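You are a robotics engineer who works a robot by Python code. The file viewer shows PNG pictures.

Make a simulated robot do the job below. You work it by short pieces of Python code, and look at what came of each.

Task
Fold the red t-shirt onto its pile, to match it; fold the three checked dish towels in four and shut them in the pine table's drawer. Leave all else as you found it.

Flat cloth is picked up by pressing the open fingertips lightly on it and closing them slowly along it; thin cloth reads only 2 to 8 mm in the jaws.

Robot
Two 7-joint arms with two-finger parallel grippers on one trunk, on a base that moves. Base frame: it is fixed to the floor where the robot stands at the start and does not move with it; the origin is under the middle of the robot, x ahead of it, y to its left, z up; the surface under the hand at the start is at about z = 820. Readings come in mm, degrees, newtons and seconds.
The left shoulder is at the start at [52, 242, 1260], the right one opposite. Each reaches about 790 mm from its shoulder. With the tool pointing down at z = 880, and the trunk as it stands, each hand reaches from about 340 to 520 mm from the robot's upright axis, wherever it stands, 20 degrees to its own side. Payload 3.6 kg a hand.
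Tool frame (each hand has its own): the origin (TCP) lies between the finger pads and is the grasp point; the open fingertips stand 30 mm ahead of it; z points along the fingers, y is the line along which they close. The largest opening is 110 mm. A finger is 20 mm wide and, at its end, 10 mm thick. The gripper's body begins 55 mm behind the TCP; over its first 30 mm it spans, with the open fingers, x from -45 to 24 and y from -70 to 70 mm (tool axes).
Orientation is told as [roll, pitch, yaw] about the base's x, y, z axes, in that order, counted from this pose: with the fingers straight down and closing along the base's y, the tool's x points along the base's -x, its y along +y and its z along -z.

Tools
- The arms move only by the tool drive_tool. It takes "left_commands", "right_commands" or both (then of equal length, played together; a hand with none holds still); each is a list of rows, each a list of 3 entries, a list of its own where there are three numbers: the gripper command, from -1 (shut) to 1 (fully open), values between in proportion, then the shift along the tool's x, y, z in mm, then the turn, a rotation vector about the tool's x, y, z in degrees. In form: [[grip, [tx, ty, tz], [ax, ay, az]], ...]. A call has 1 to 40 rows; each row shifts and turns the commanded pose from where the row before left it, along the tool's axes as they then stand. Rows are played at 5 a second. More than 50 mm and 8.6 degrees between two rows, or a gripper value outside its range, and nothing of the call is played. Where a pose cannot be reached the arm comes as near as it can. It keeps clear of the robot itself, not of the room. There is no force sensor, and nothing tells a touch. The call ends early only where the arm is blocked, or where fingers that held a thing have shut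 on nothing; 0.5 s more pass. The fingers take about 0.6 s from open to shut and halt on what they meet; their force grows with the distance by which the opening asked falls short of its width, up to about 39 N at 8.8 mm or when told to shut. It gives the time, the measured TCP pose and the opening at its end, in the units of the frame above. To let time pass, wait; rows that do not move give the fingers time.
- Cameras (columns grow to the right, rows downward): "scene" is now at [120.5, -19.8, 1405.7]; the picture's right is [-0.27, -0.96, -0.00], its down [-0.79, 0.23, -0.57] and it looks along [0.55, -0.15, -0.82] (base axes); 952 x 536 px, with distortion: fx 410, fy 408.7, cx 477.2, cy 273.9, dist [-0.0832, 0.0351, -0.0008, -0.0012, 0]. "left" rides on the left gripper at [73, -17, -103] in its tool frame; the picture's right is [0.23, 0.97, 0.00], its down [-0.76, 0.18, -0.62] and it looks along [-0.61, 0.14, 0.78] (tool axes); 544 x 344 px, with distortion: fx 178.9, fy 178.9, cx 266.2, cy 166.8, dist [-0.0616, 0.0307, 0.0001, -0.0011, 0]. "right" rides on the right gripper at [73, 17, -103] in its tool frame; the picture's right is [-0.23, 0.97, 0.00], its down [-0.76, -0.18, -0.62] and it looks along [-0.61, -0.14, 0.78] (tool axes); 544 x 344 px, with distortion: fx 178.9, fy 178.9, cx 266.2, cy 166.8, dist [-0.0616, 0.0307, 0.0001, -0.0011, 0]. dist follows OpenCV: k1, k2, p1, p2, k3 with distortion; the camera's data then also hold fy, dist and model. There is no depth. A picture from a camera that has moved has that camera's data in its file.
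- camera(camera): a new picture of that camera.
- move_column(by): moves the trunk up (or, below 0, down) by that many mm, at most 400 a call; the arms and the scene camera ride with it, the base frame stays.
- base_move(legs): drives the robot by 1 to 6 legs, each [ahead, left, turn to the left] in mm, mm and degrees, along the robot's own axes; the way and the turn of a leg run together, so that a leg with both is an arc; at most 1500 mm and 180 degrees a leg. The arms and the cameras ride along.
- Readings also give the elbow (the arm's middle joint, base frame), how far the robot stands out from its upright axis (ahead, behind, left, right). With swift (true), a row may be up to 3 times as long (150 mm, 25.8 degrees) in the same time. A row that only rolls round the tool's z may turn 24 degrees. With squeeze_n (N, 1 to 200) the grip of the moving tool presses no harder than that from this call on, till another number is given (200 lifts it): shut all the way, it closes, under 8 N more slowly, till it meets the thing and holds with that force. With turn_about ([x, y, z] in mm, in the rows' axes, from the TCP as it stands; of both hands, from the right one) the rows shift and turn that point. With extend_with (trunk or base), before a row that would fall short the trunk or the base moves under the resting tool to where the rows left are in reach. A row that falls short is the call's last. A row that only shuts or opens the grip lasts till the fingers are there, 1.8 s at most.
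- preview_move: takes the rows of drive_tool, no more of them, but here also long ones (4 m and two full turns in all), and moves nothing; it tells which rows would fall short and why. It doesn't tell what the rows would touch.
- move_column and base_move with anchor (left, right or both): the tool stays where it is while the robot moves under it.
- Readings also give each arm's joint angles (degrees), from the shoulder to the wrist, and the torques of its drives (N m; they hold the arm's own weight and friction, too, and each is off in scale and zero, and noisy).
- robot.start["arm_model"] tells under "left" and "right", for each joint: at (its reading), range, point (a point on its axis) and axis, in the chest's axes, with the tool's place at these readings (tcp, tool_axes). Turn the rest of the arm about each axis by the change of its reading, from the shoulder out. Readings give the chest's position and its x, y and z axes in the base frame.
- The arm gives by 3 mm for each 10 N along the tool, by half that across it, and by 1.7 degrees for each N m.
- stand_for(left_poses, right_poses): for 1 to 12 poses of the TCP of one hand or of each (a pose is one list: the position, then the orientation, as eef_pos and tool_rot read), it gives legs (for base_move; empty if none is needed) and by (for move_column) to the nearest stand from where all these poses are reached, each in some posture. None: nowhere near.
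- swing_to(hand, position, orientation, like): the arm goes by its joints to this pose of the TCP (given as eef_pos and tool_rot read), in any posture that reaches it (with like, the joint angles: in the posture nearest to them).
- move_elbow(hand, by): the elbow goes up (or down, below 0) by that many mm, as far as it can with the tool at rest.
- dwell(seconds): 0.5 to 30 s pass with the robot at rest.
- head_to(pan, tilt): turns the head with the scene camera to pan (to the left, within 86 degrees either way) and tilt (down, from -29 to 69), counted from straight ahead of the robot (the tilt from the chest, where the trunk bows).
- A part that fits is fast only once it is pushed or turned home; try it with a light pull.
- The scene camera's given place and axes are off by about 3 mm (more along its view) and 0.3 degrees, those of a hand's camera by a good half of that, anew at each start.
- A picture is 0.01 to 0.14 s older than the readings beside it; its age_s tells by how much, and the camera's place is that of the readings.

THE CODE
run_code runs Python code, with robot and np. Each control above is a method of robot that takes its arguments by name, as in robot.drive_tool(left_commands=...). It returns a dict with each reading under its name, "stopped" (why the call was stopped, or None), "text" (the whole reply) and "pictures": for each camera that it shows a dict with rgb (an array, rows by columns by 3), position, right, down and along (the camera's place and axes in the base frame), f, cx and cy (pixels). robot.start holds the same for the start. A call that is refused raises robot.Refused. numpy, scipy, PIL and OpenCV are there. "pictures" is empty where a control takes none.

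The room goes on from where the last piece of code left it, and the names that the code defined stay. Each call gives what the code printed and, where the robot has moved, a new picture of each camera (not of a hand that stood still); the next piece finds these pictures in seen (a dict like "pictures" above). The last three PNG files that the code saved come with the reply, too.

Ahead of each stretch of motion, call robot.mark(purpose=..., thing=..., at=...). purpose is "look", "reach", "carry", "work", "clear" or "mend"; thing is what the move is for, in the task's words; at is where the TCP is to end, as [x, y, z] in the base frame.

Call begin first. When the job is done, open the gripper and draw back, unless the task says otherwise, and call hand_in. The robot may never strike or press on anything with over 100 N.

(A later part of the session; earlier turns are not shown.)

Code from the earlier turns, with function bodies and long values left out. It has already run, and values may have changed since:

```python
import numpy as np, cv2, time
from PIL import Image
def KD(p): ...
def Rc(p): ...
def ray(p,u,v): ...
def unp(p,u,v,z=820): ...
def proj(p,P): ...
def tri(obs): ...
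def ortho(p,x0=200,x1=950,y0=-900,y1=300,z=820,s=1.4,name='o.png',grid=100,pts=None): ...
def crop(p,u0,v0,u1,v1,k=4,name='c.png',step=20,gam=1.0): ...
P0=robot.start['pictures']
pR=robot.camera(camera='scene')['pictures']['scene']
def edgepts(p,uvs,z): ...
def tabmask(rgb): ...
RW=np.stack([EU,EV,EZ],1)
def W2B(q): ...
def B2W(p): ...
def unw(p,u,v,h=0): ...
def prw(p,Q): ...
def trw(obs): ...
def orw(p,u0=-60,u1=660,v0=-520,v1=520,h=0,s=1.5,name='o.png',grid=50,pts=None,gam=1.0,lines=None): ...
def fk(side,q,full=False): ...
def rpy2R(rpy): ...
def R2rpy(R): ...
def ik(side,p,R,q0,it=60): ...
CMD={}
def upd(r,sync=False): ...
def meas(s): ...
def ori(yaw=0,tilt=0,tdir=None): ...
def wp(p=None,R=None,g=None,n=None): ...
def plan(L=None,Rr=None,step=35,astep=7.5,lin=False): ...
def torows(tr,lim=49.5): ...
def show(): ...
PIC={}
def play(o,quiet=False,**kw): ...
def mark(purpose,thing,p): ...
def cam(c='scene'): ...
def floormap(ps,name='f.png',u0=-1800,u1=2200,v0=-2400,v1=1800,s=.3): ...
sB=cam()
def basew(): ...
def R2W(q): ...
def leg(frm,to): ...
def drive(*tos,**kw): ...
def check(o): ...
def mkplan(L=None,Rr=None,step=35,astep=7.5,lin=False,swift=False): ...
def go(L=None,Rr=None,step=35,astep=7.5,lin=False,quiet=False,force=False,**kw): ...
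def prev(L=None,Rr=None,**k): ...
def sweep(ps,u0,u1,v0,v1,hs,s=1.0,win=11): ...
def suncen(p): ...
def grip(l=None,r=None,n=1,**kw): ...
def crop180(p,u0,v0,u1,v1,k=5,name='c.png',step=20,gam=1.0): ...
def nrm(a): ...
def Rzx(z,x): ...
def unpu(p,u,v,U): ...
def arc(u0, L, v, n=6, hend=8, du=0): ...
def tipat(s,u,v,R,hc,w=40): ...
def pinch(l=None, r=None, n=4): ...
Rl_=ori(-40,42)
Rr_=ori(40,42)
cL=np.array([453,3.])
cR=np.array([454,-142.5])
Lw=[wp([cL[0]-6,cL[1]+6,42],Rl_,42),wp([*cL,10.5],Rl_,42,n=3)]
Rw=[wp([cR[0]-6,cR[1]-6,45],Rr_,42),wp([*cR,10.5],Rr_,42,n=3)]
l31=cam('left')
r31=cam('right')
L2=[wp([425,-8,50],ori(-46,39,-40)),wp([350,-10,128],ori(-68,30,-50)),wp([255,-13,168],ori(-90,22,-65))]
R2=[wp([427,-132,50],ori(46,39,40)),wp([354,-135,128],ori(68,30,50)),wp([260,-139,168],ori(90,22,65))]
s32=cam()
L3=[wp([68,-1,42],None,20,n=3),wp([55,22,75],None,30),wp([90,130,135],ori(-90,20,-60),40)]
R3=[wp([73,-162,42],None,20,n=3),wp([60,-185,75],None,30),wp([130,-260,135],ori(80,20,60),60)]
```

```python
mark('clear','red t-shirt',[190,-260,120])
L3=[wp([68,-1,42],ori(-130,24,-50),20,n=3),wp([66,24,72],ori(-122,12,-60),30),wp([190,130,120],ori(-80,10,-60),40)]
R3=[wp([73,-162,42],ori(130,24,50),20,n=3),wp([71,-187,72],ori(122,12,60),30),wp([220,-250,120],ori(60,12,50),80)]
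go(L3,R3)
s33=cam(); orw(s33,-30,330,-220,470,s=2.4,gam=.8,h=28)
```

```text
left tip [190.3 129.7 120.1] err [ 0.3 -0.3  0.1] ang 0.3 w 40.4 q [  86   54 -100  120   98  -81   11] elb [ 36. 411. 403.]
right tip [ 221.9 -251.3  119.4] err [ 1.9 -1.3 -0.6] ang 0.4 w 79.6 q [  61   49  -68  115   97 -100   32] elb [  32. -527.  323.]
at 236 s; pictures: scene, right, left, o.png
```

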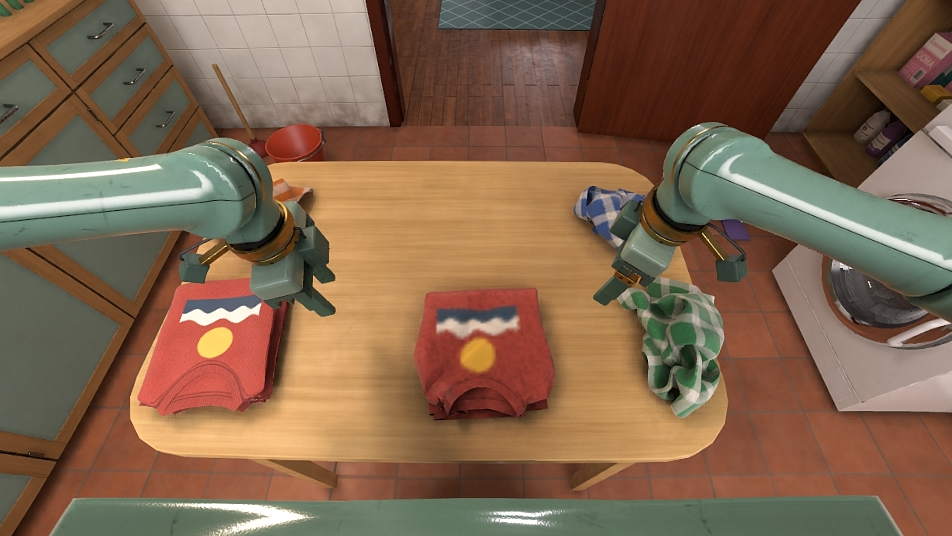

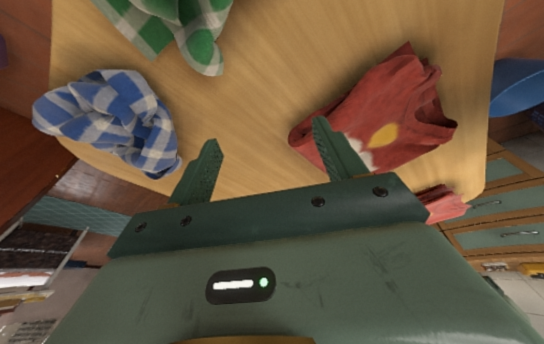

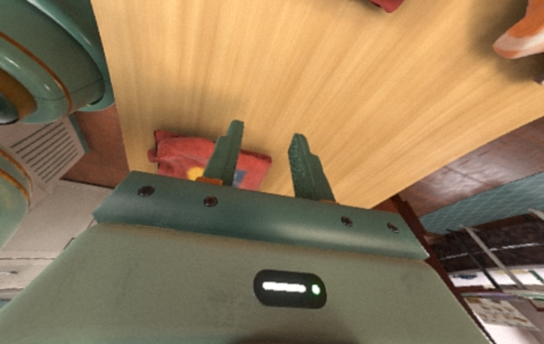

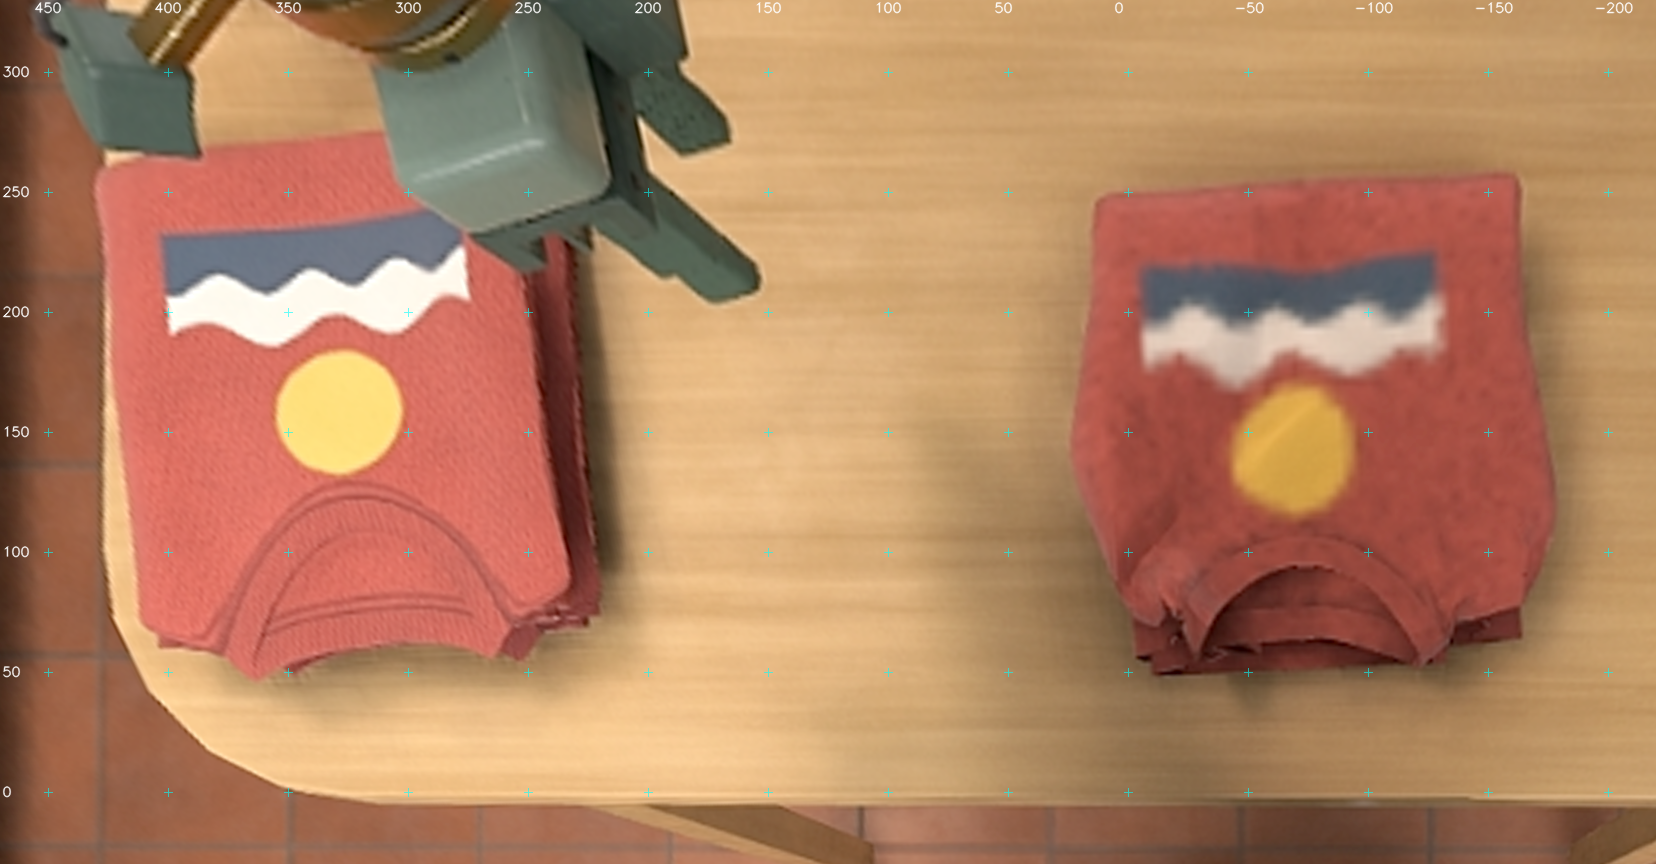

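```python
Rr_=ori(2,0)
Rw=[wp([285,-110,85],ori(15,4),110),wp([282,-76,40],Rr_,110),wp([280,-75,6],Rr_,110,n=2)]
mark('reach','red t-shirt',Rw[-1]['p'])
go(None,Rw,quiet=True)
mark('work','red t-shirt',[153,-78,6])
go(None,[wp([153,-78,6])],step=14)
mark('clear','red t-shirt',[190,-200,130])
go(None,[wp([172,-80,25]),wp([185,-110,90],ori(10,5),90),wp([190,-240,125],ori(30,15),75)],quiet=True)
s34=cam(); orw(s34,-100,260,-220,100,s=3.5,gam=.8,h=28)
```

```text
left tip [190.  129.8 120.1] err [-0.  -0.2  0.1] ang 0.1 w 40.4 q [  86   54 -100  120   98  -81   11] elb [ 36. 411. 403.]
right tip [154.  -79.1   5.9] err [ 1.  -1.1 -0.1] ang 0.2 w 109.6 q [  60   14  -89   95   88 -104  113] elb [  92. -359.  263.]
at 244 s; pictures: scene, right, o.png
```

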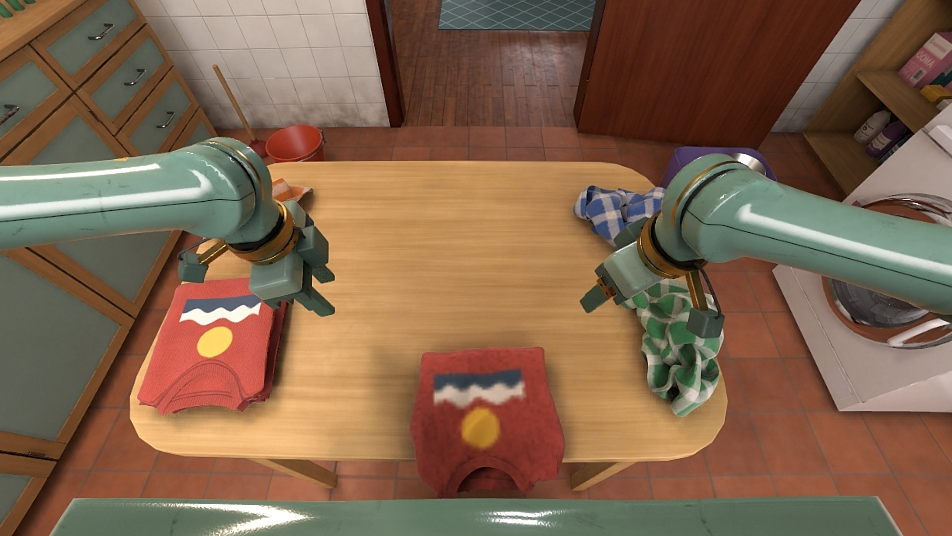

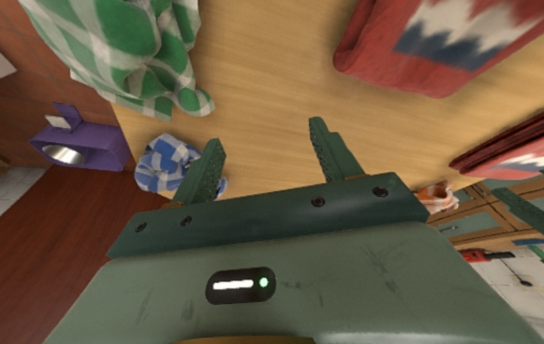

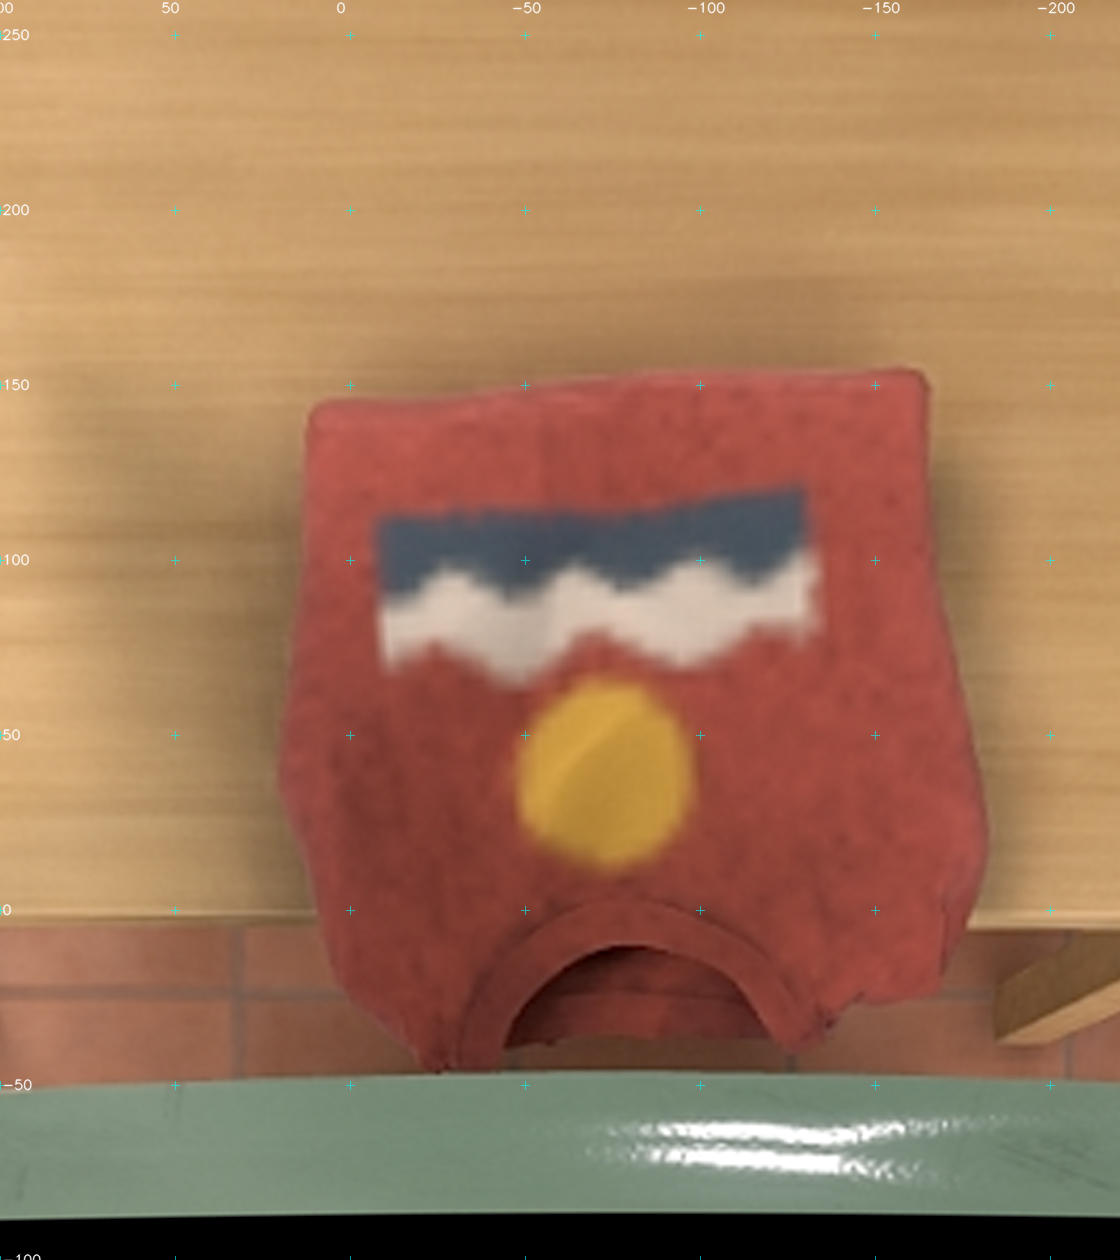

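```python
print('wall/floor',unw(sB,550,452,-820),unw(sB,575,440,-820),unw(sB,640,392,-820))
for z in (300,450,600,750): print(z,[np.round(unw(sB,*q,z-820)[:2]) for q in [(300,420),(232,500),(250,465),(335,418)]])
for z in (800,880): print('sink',z,[np.round(unw(sB,*q,z-820)[:2]) for q in [(68,443),(60,490),(15,535)]],[np.round(unw(pR,*q,z-820)[:2]) for q in [(875,403),(885,440),(951,520)]])
print('shelf',[np.round(unw(sB,425,215,z-820)) for z in(1100,1200,1250)])
print('bucket',[np.round(unw(P0['left'],445,20,z-820)) for z in(0,250)], np.round(unw(P0['left'],420,15,-820)))
l_=[k for k in PIC]
crop(sB,150,380,450,536,5,'c.png',20)
```

```text
wall/floor [-1296.   1279.7  -820. ] [-1287.   1419.3  -820. ] [-1338.5  1932.4  -820. ]
300 [array([-1717.,   374.]), array([-1471.,   125.]), array([-1586.,   186.]), array([-1660.,   493.])]
450 [array([-1544.,   371.]), array([-1330.,   154.]), array([-1430.,   207.]), array([-1494.,   474.])]
600 [array([-1371.,   367.]), array([-1189.,   183.]), array([-1274.,   228.]), array([-1328.,   455.])]
750 [array([-1197.,   364.]), array([-1048.,   212.]), array([-1118.,   249.]), array([-1163.,   436.])]
sink 800 [array([-1315.,   -60.]), array([-1183.,   -42.]), array([-1116.,   -74.])] [array([-878., -619.]), array([-847., -517.]), array([-858., -374.])]
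sink 880 [array([-1201.,   -10.]), array([-1085.,     6.]), array([-1026.,   -22.])] [array([-800., -521.]), array([-774., -431.]), array([-783., -306.])]
shelf [array([-1455.,   825.,   280.]), array([-1151.,   688.,   380.]), array([-998.,  620.,  430.])]
bucket [array([-440., 1039., -820.]), array([-366.,  860., -570.])] [-416.  916. -820.]
at 244 s; pictures: c.png
```

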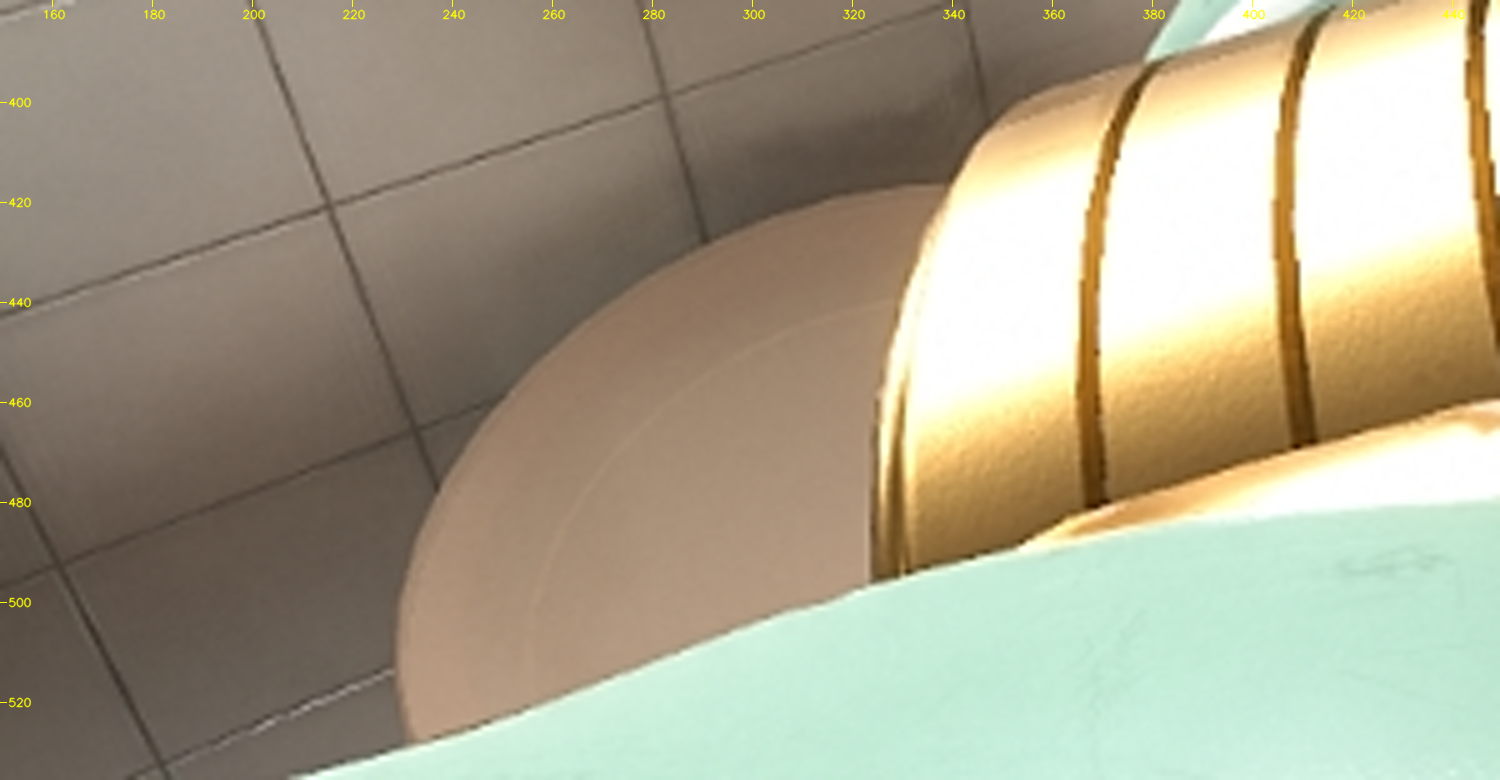

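```python
def side(s,head,pitch):
    # fingers along heading, pitched down; jaws close up and down; camera on the outer side
    a=np.radians(head); b=np.radians(pitch); z=np.array([np.cos(a)*np.cos(b),np.sin(a)*np.cos(b),-np.sin(b)])
    x=np.array([-np.sin(a),np.cos(a),0])*(1 if s=='left' else -1)
    return Rzx(z,x)
mark('reach','red t-shirt',[-75,-160,20])
drive((-420,-78,0))
s35=cam()
Lw=[wp([-50,90,90],side('left',-40,50),80),wp([-75,10,20],side('left',-28,12),80)]
Rw=[wp([-50,-235,90],side('right',40,50),80),wp([-75,-170,20],side('right',28,12),80)]
L2=[wp([-8,-27,5],side('left',-28,8))];R2=[wp([-8,-140,5],side('right',28,8))]
if prev(Lw+L2,Rw+R2):
    go(Lw,Rw)
    l35=cam('left'); r35=cam('right'); s36=cam()
    Image.fromarray(np.rot90(l35['rgb'],-1)).resize((1032,1632),Image.LANCZOS).crop((0,200,1032,1400)).save('l.png')
    Image.fromarray(np.rot90(r35['rgb'],1)).resize((1032,1632),Image.LANCZOS).crop((0,200,1032,1400)).save('r.png')
crop(s35,400,230,560,370,7,'c.png',10,gam=.7)
```

```text
base [-420.   -75.9    0.7] None [460.0, 310.0, 550.0, 540.0]
23 rows: every row is in reach
left tip [-75.7   9.7  20.6] err [-0.7 -0.3  0.6] ang 0.2 w 80.4 q [ 22  44 -91 110 -58 -63  37] elb [-302.  362.  206.]
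right tip [ -74.9 -171.3   20.4] err [ 0.1 -1.3  0.4] ang 0.2 w 80.7 q [ 10  45 -78 111 -65 -54  33] elb [-337. -519.  200.]
at 251 s; pictures: scene, right, left, l.png, r.png, c.png
```

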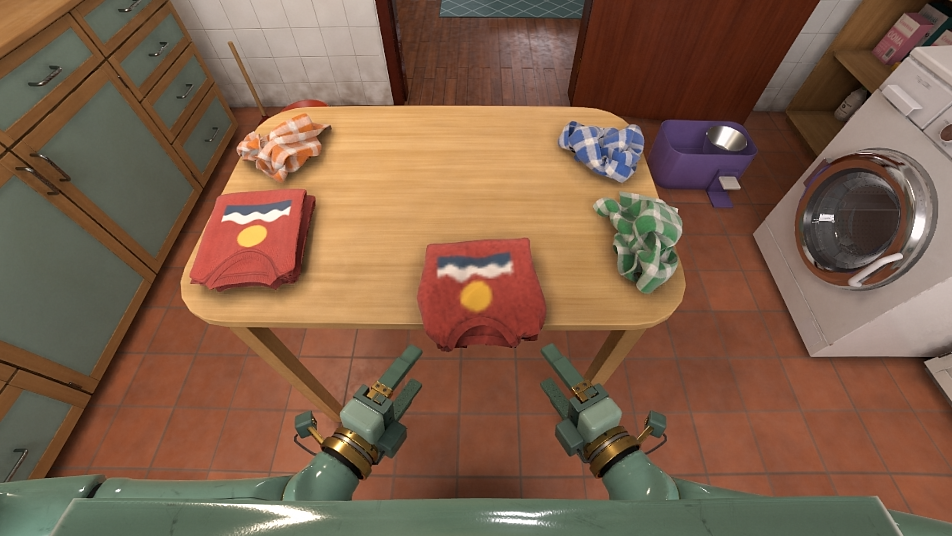

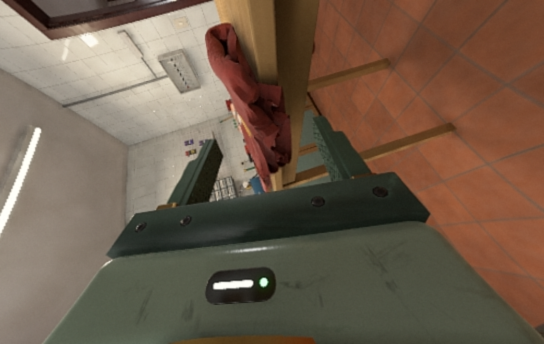

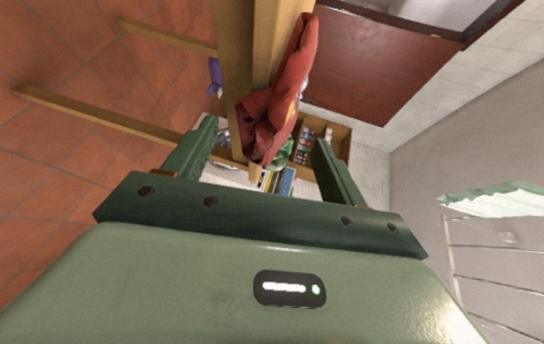

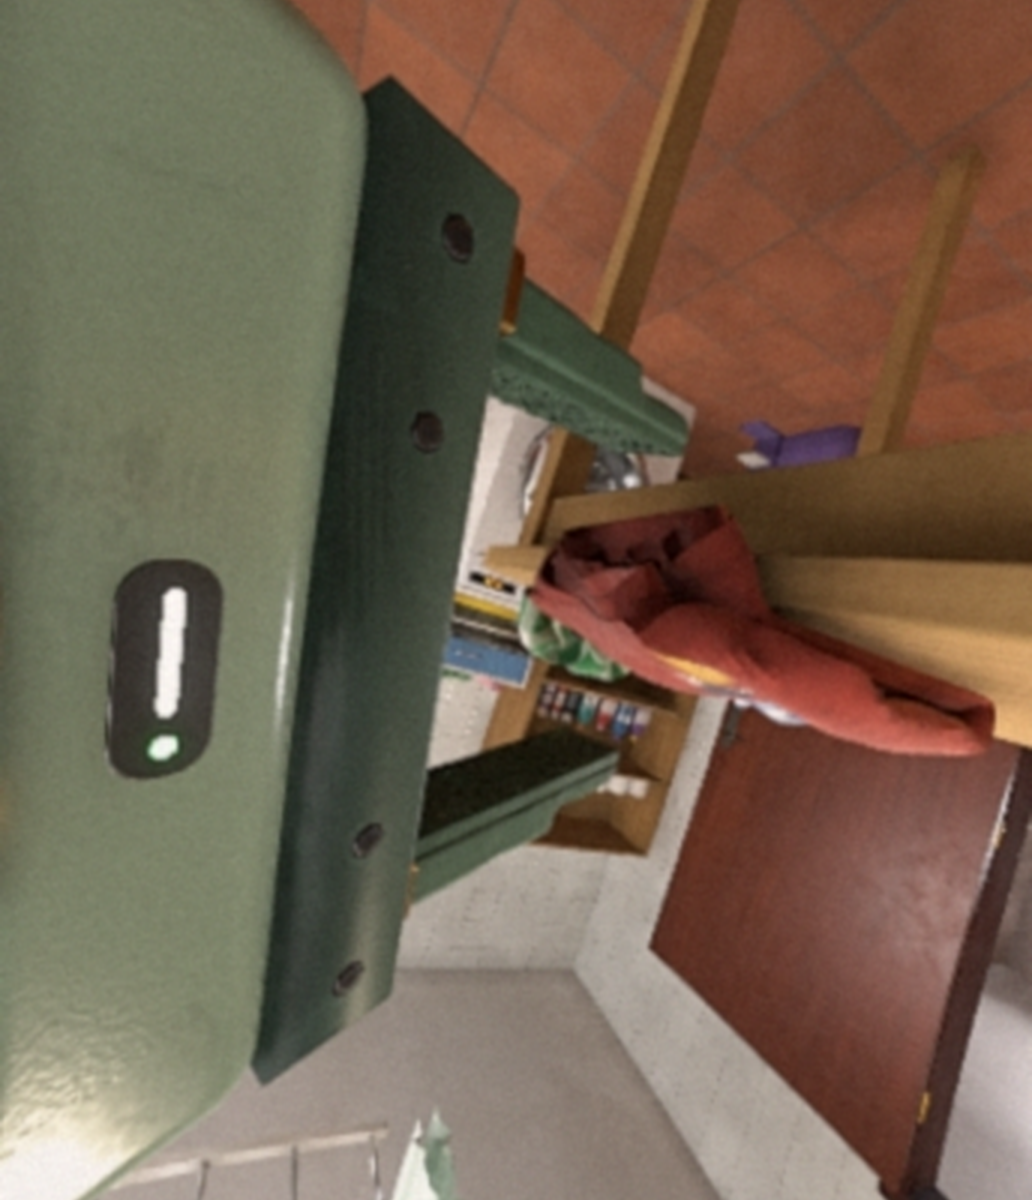

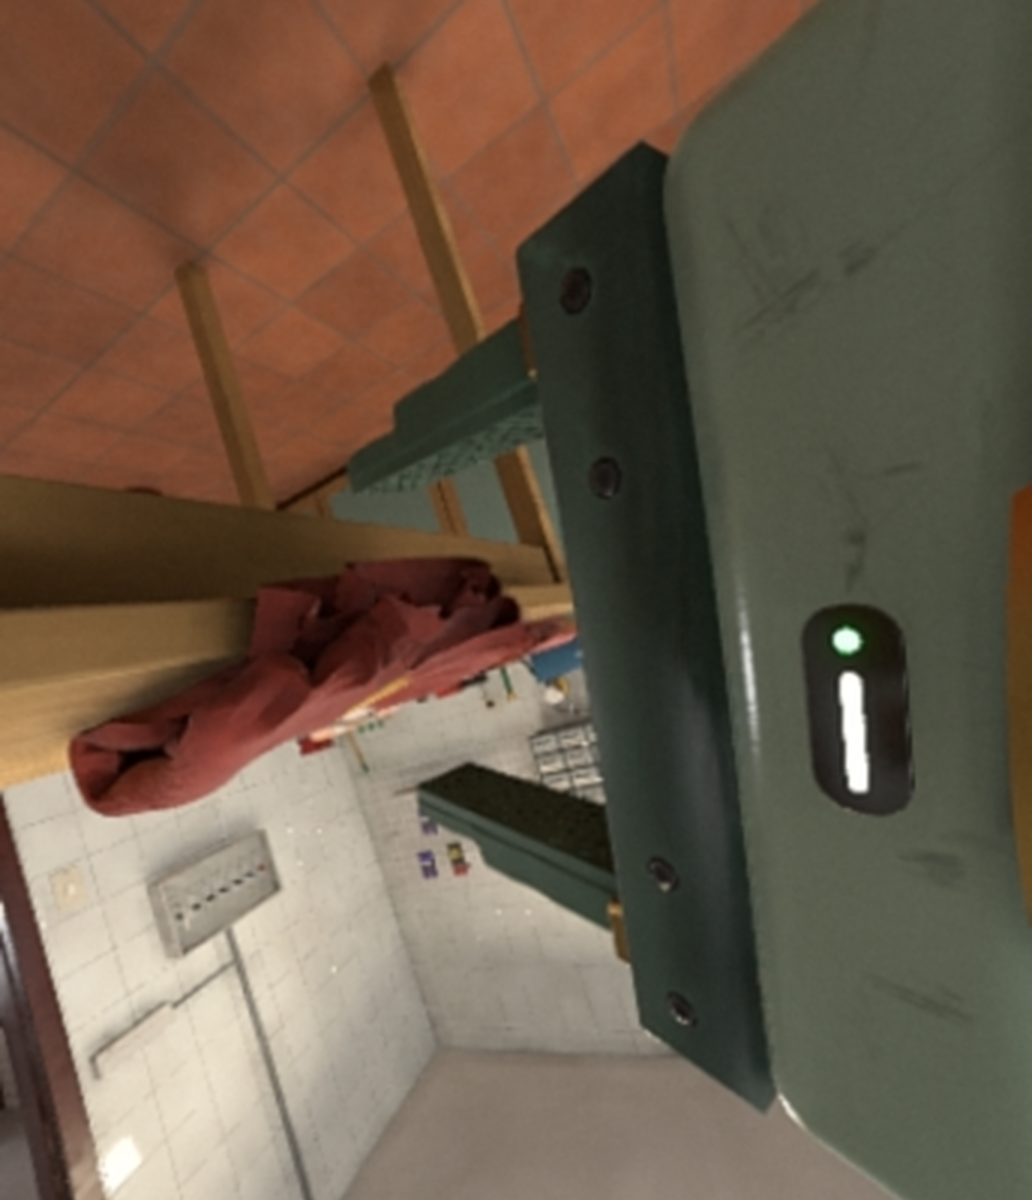

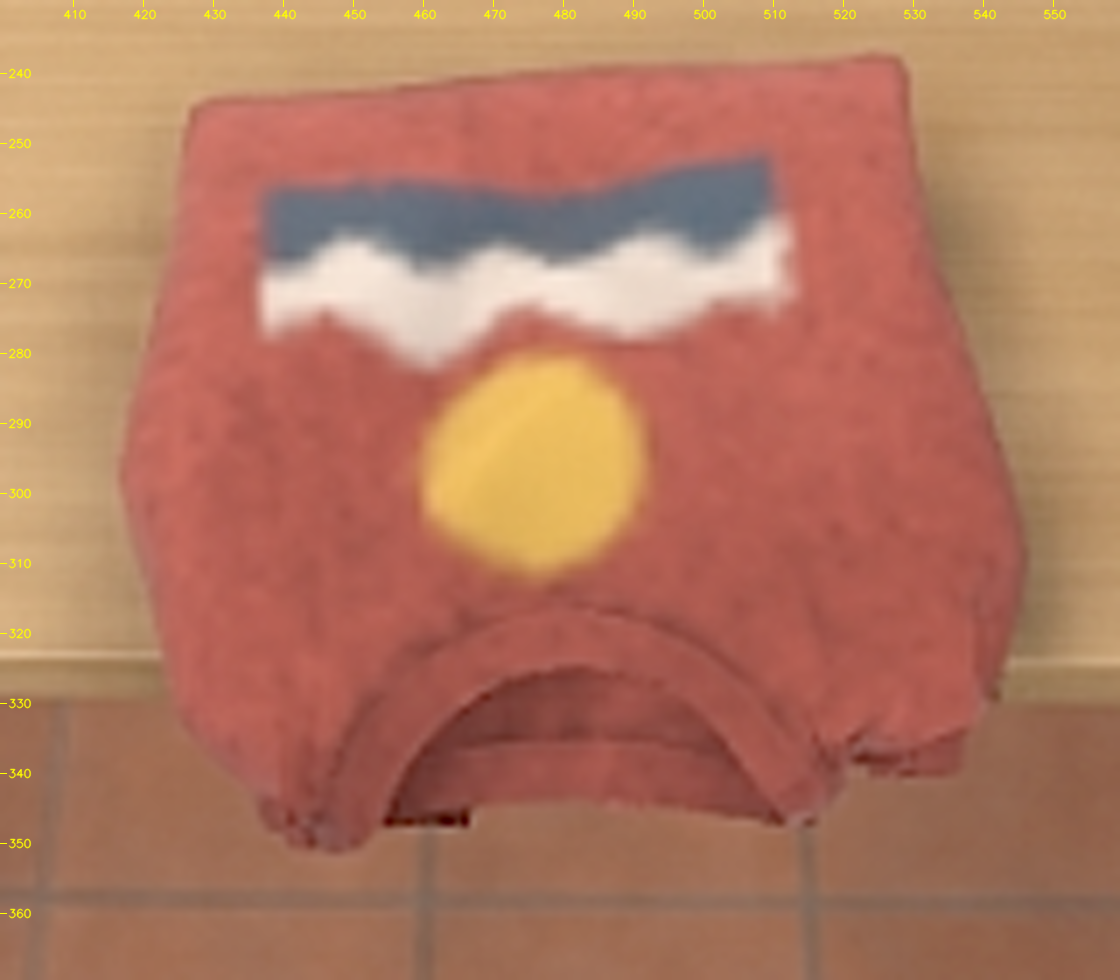

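```python
def overlay(p,lines,u0,v0,u1,v1,k,name,gam=.7):
    im=(255*(p['rgb'][v0:v1,u0:u1]/255.)**gam).astype(np.uint8); im=cv2.resize(im,None,fx=k,fy=k,interpolation=cv2.INTER_CUBIC).copy()
    for a,b,col in lines:
        uv=prw(p,np.linspace(a,b,30)); uv=uv[uv[:,0]>-500]
        pts=np.round((uv-[u0,v0]+.5)*k).astype(np.int32)
        cv2.polylines(im,[pts],False,col,1,cv2.LINE_AA)
    for u in range((u0//10+1)*10,u1,10):
        c=int((u-u0+.5)*k); cv2.line(im,(c,0),(c,6),(255,255,0),1); cv2.putText(im,str(u),(c-10,18),0,.38,(255,255,0),1,cv2.LINE_AA)
    for v in range((v0//10+1)*10,v1,10):
        r=int((v-v0+.5)*k); cv2.line(im,(0,r),(6,r),(255,255,0),1); cv2.putText(im,str(v),(8,r+4),0,.38,(255,255,0),1,cv2.LINE_AA)
    Image.fromarray(im).save(name)
E=[([0,200,0],[0,-350,0],(0,255,255)),([0,200,-25],[0,-350,-25],(0,255,0)),([-25,0,-30],[-25,-165,-30],(255,255,0))]
overlay(l35,E,190,0,340,200,6,'l.png'); overlay(r35,E,190,0,340,200,6,'r.png')
```

```text
at 251 s; pictures: l.png, r.png
```

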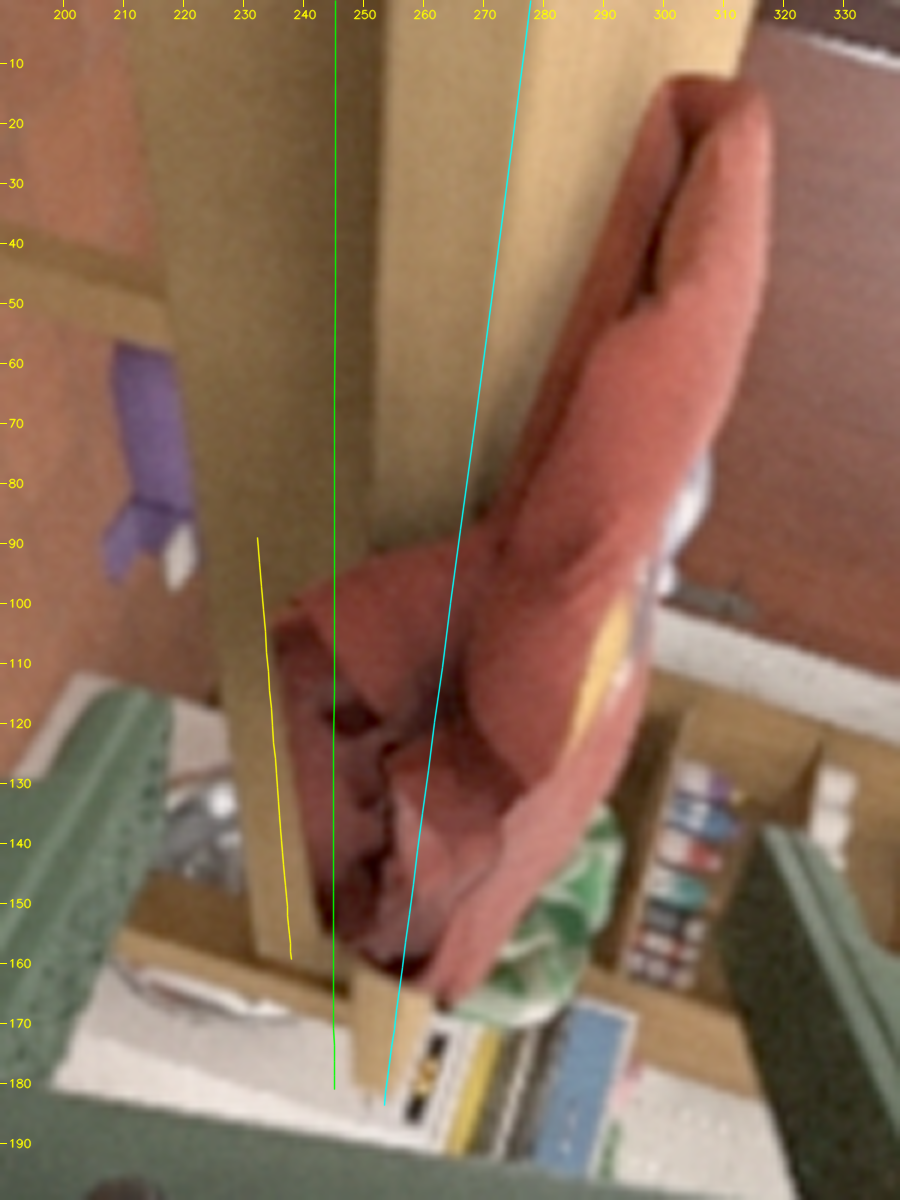

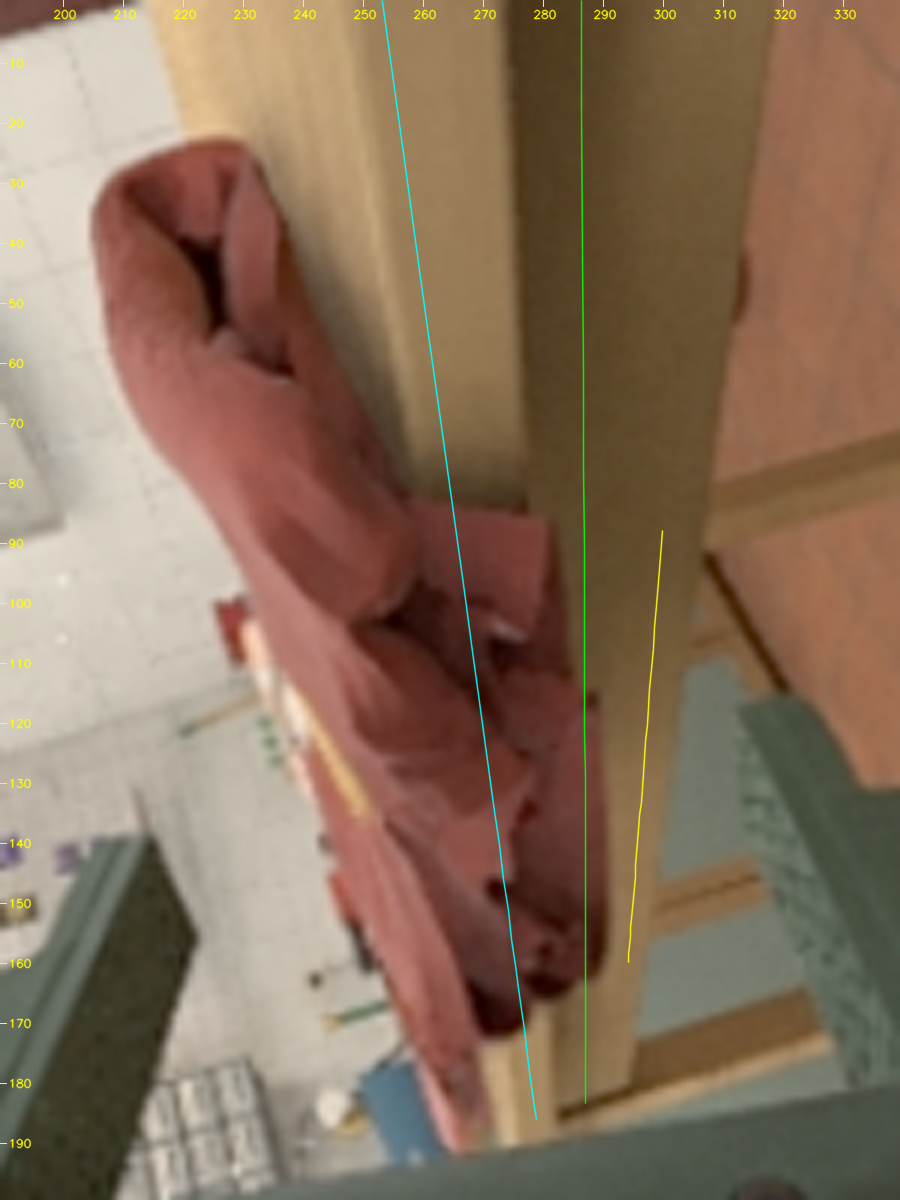

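```python
Rl_=side('left',-26,4); Rr_=side('right',26,4)
Lw=[wp([-50,-17,6],Rl_,90),wp([-8,-38,6],Rl_,90,n=3)]
Rw=[wp([-50,-153,6],Rr_,90),wp([-8,-132,6],Rr_,90,n=3)]
mark('reach','red t-shirt',Rw[-1]['p'])
go(Lw,Rw)
l37=cam('left'); r37=cam('right')
overlay(l37,E[:1],170,0,370,200,5,'l.png'); overlay(r37,E[:1],170,0,370,200,5,'r.png')
```

```text
left tip [ -8.9 -38.5   6.1] err [-0.9 -0.5  0.1] ang 0.5 w 90.4 q [ 25  30 -88  92 -65 -62  46] elb [-273.  297.  173.]
right tip [  -7.5 -133.6    6.8] err [ 0.5 -1.6  0.8] ang 0.2 w 89.7 q [ 16  32 -76  93 -75 -54  45] elb [-305. -459.  166.]
at 252 s; pictures: scene, right, left, l.png, r.png
```

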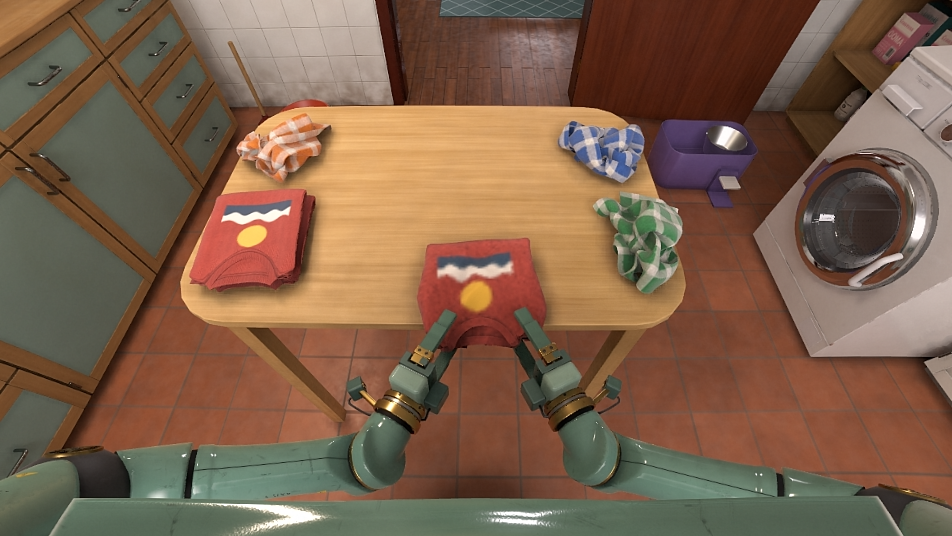

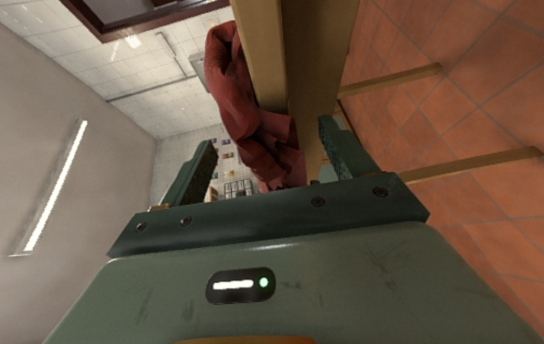

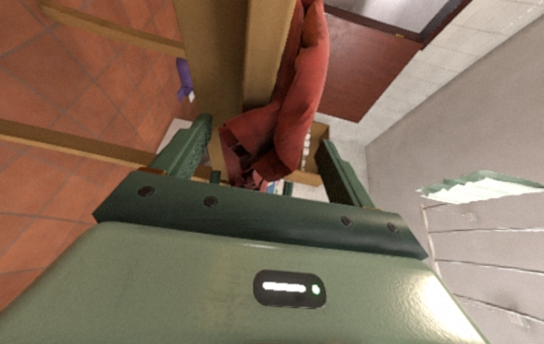

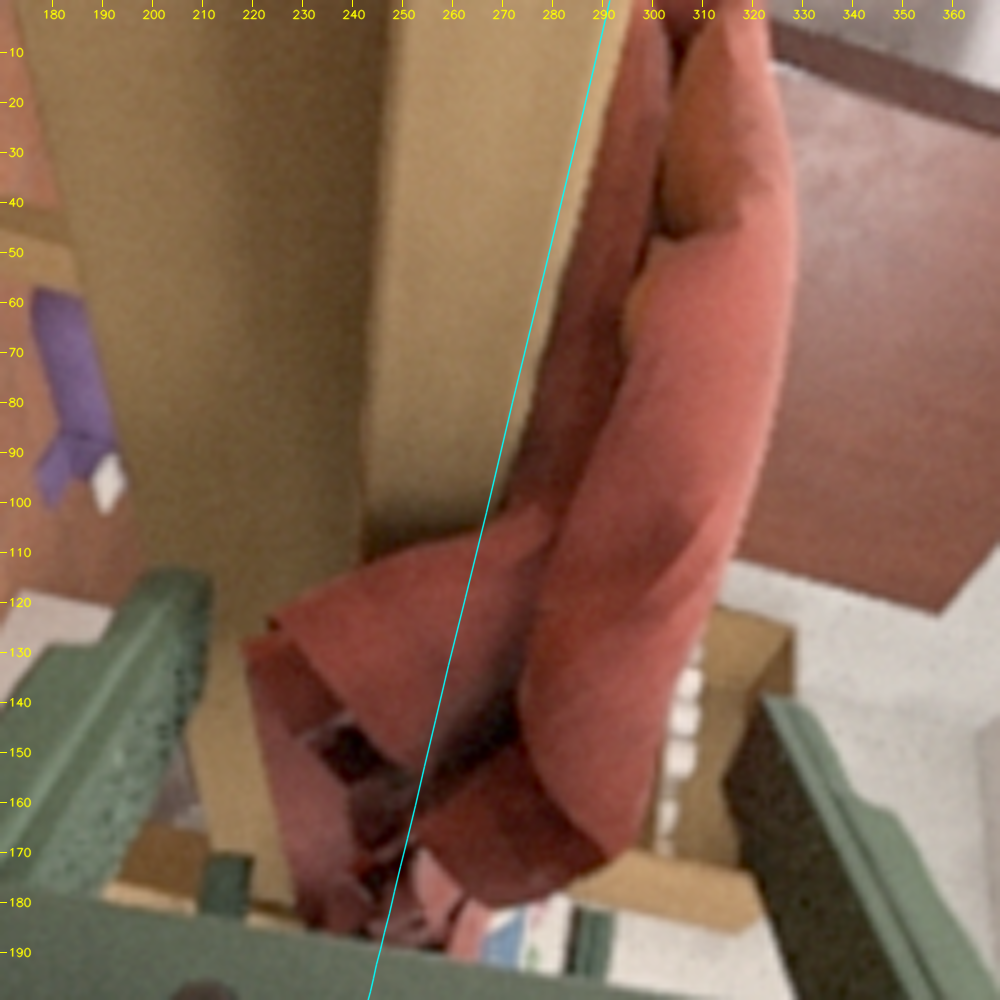

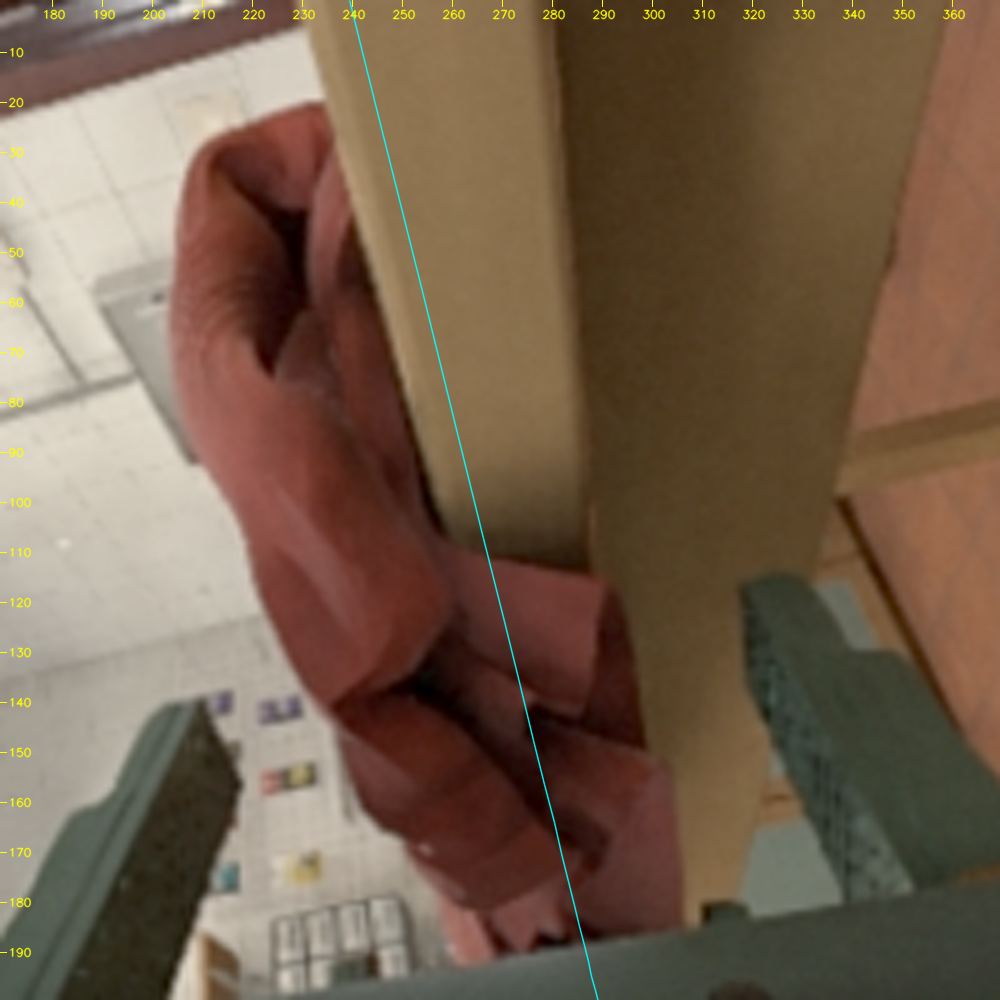

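```python
def unpv(p,u,v,V):
    o=B2W(p['position']); d=ray(p,u,v)@RW; return o+d*(V-o[1])/d[1]
print(unpv(l37,223,124,-4),unpv(l37,219,129,-12),unpv(l37,279,102,-3))
print(unpv(r37,290,116,-165),unpv(r37,302,152,-135),unpv(r37,260,109,-165))
print(trw([(l37,223,124),(l35,238,99)]),trw([(r37,290,116),(r35,281,86)]),trw([(r37,302,152),(r35,288,115)]))
```

```text
[-31.5  -4.  -22.8] [-30.2 -12.  -26. ] [-2.9 -3.   8.3]
[ -17.2 -165.   -14. ] [ -28.8 -135.   -19. ] [  -4.8 -165.     4.3]
(array([-26.2, -10.9, -24.2]), array([0.3, 0.3])) (array([ -17.7, -166.6,  -13.3]), array([0.8, 0.8])) (array([ -23.2, -125.9,  -19.4]), array([1.1, 1.1]))
at 252 s; pictures: none, as the robot has not moved
```

```python
Rl_=side('left',-26,0); Rr_=side('right',26,0)
go([wp([-6,-39,8],Rl_,70,n=2),wp([-7,-38.5,10],None,0,n=6)],[wp([-7,-131,10],Rr_,70,n=2),wp([-8,-131.5,12],None,0,n=6)])
l38=cam('left'); r38=cam('right')
overlay(l38,E[:1],170,0,370,200,5,'l.png'); overlay(r38,E[:1],170,0,370,200,5,'r.png')
s38=cam(); crop(s38,400,230,560,370,7,'c.png',10,gam=.7)
```

```text
left tip [ -7.6 -39.   10. ] err [-0.6 -0.5 -0. ] ang 0.3 w 7.3 q [ 24  29 -88  88 -71 -65  52] elb [-274.  291.  169.]
right tip [  -7.7 -132.7   12.7] err [ 0.3 -1.2  0.7] ang 0.2 w 6.0 q [ 16  31 -76  90 -80 -57  51] elb [-306. -455.  164.]
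at 265 s; pictures: scene, right, left, l.png, r.png, c.png
```

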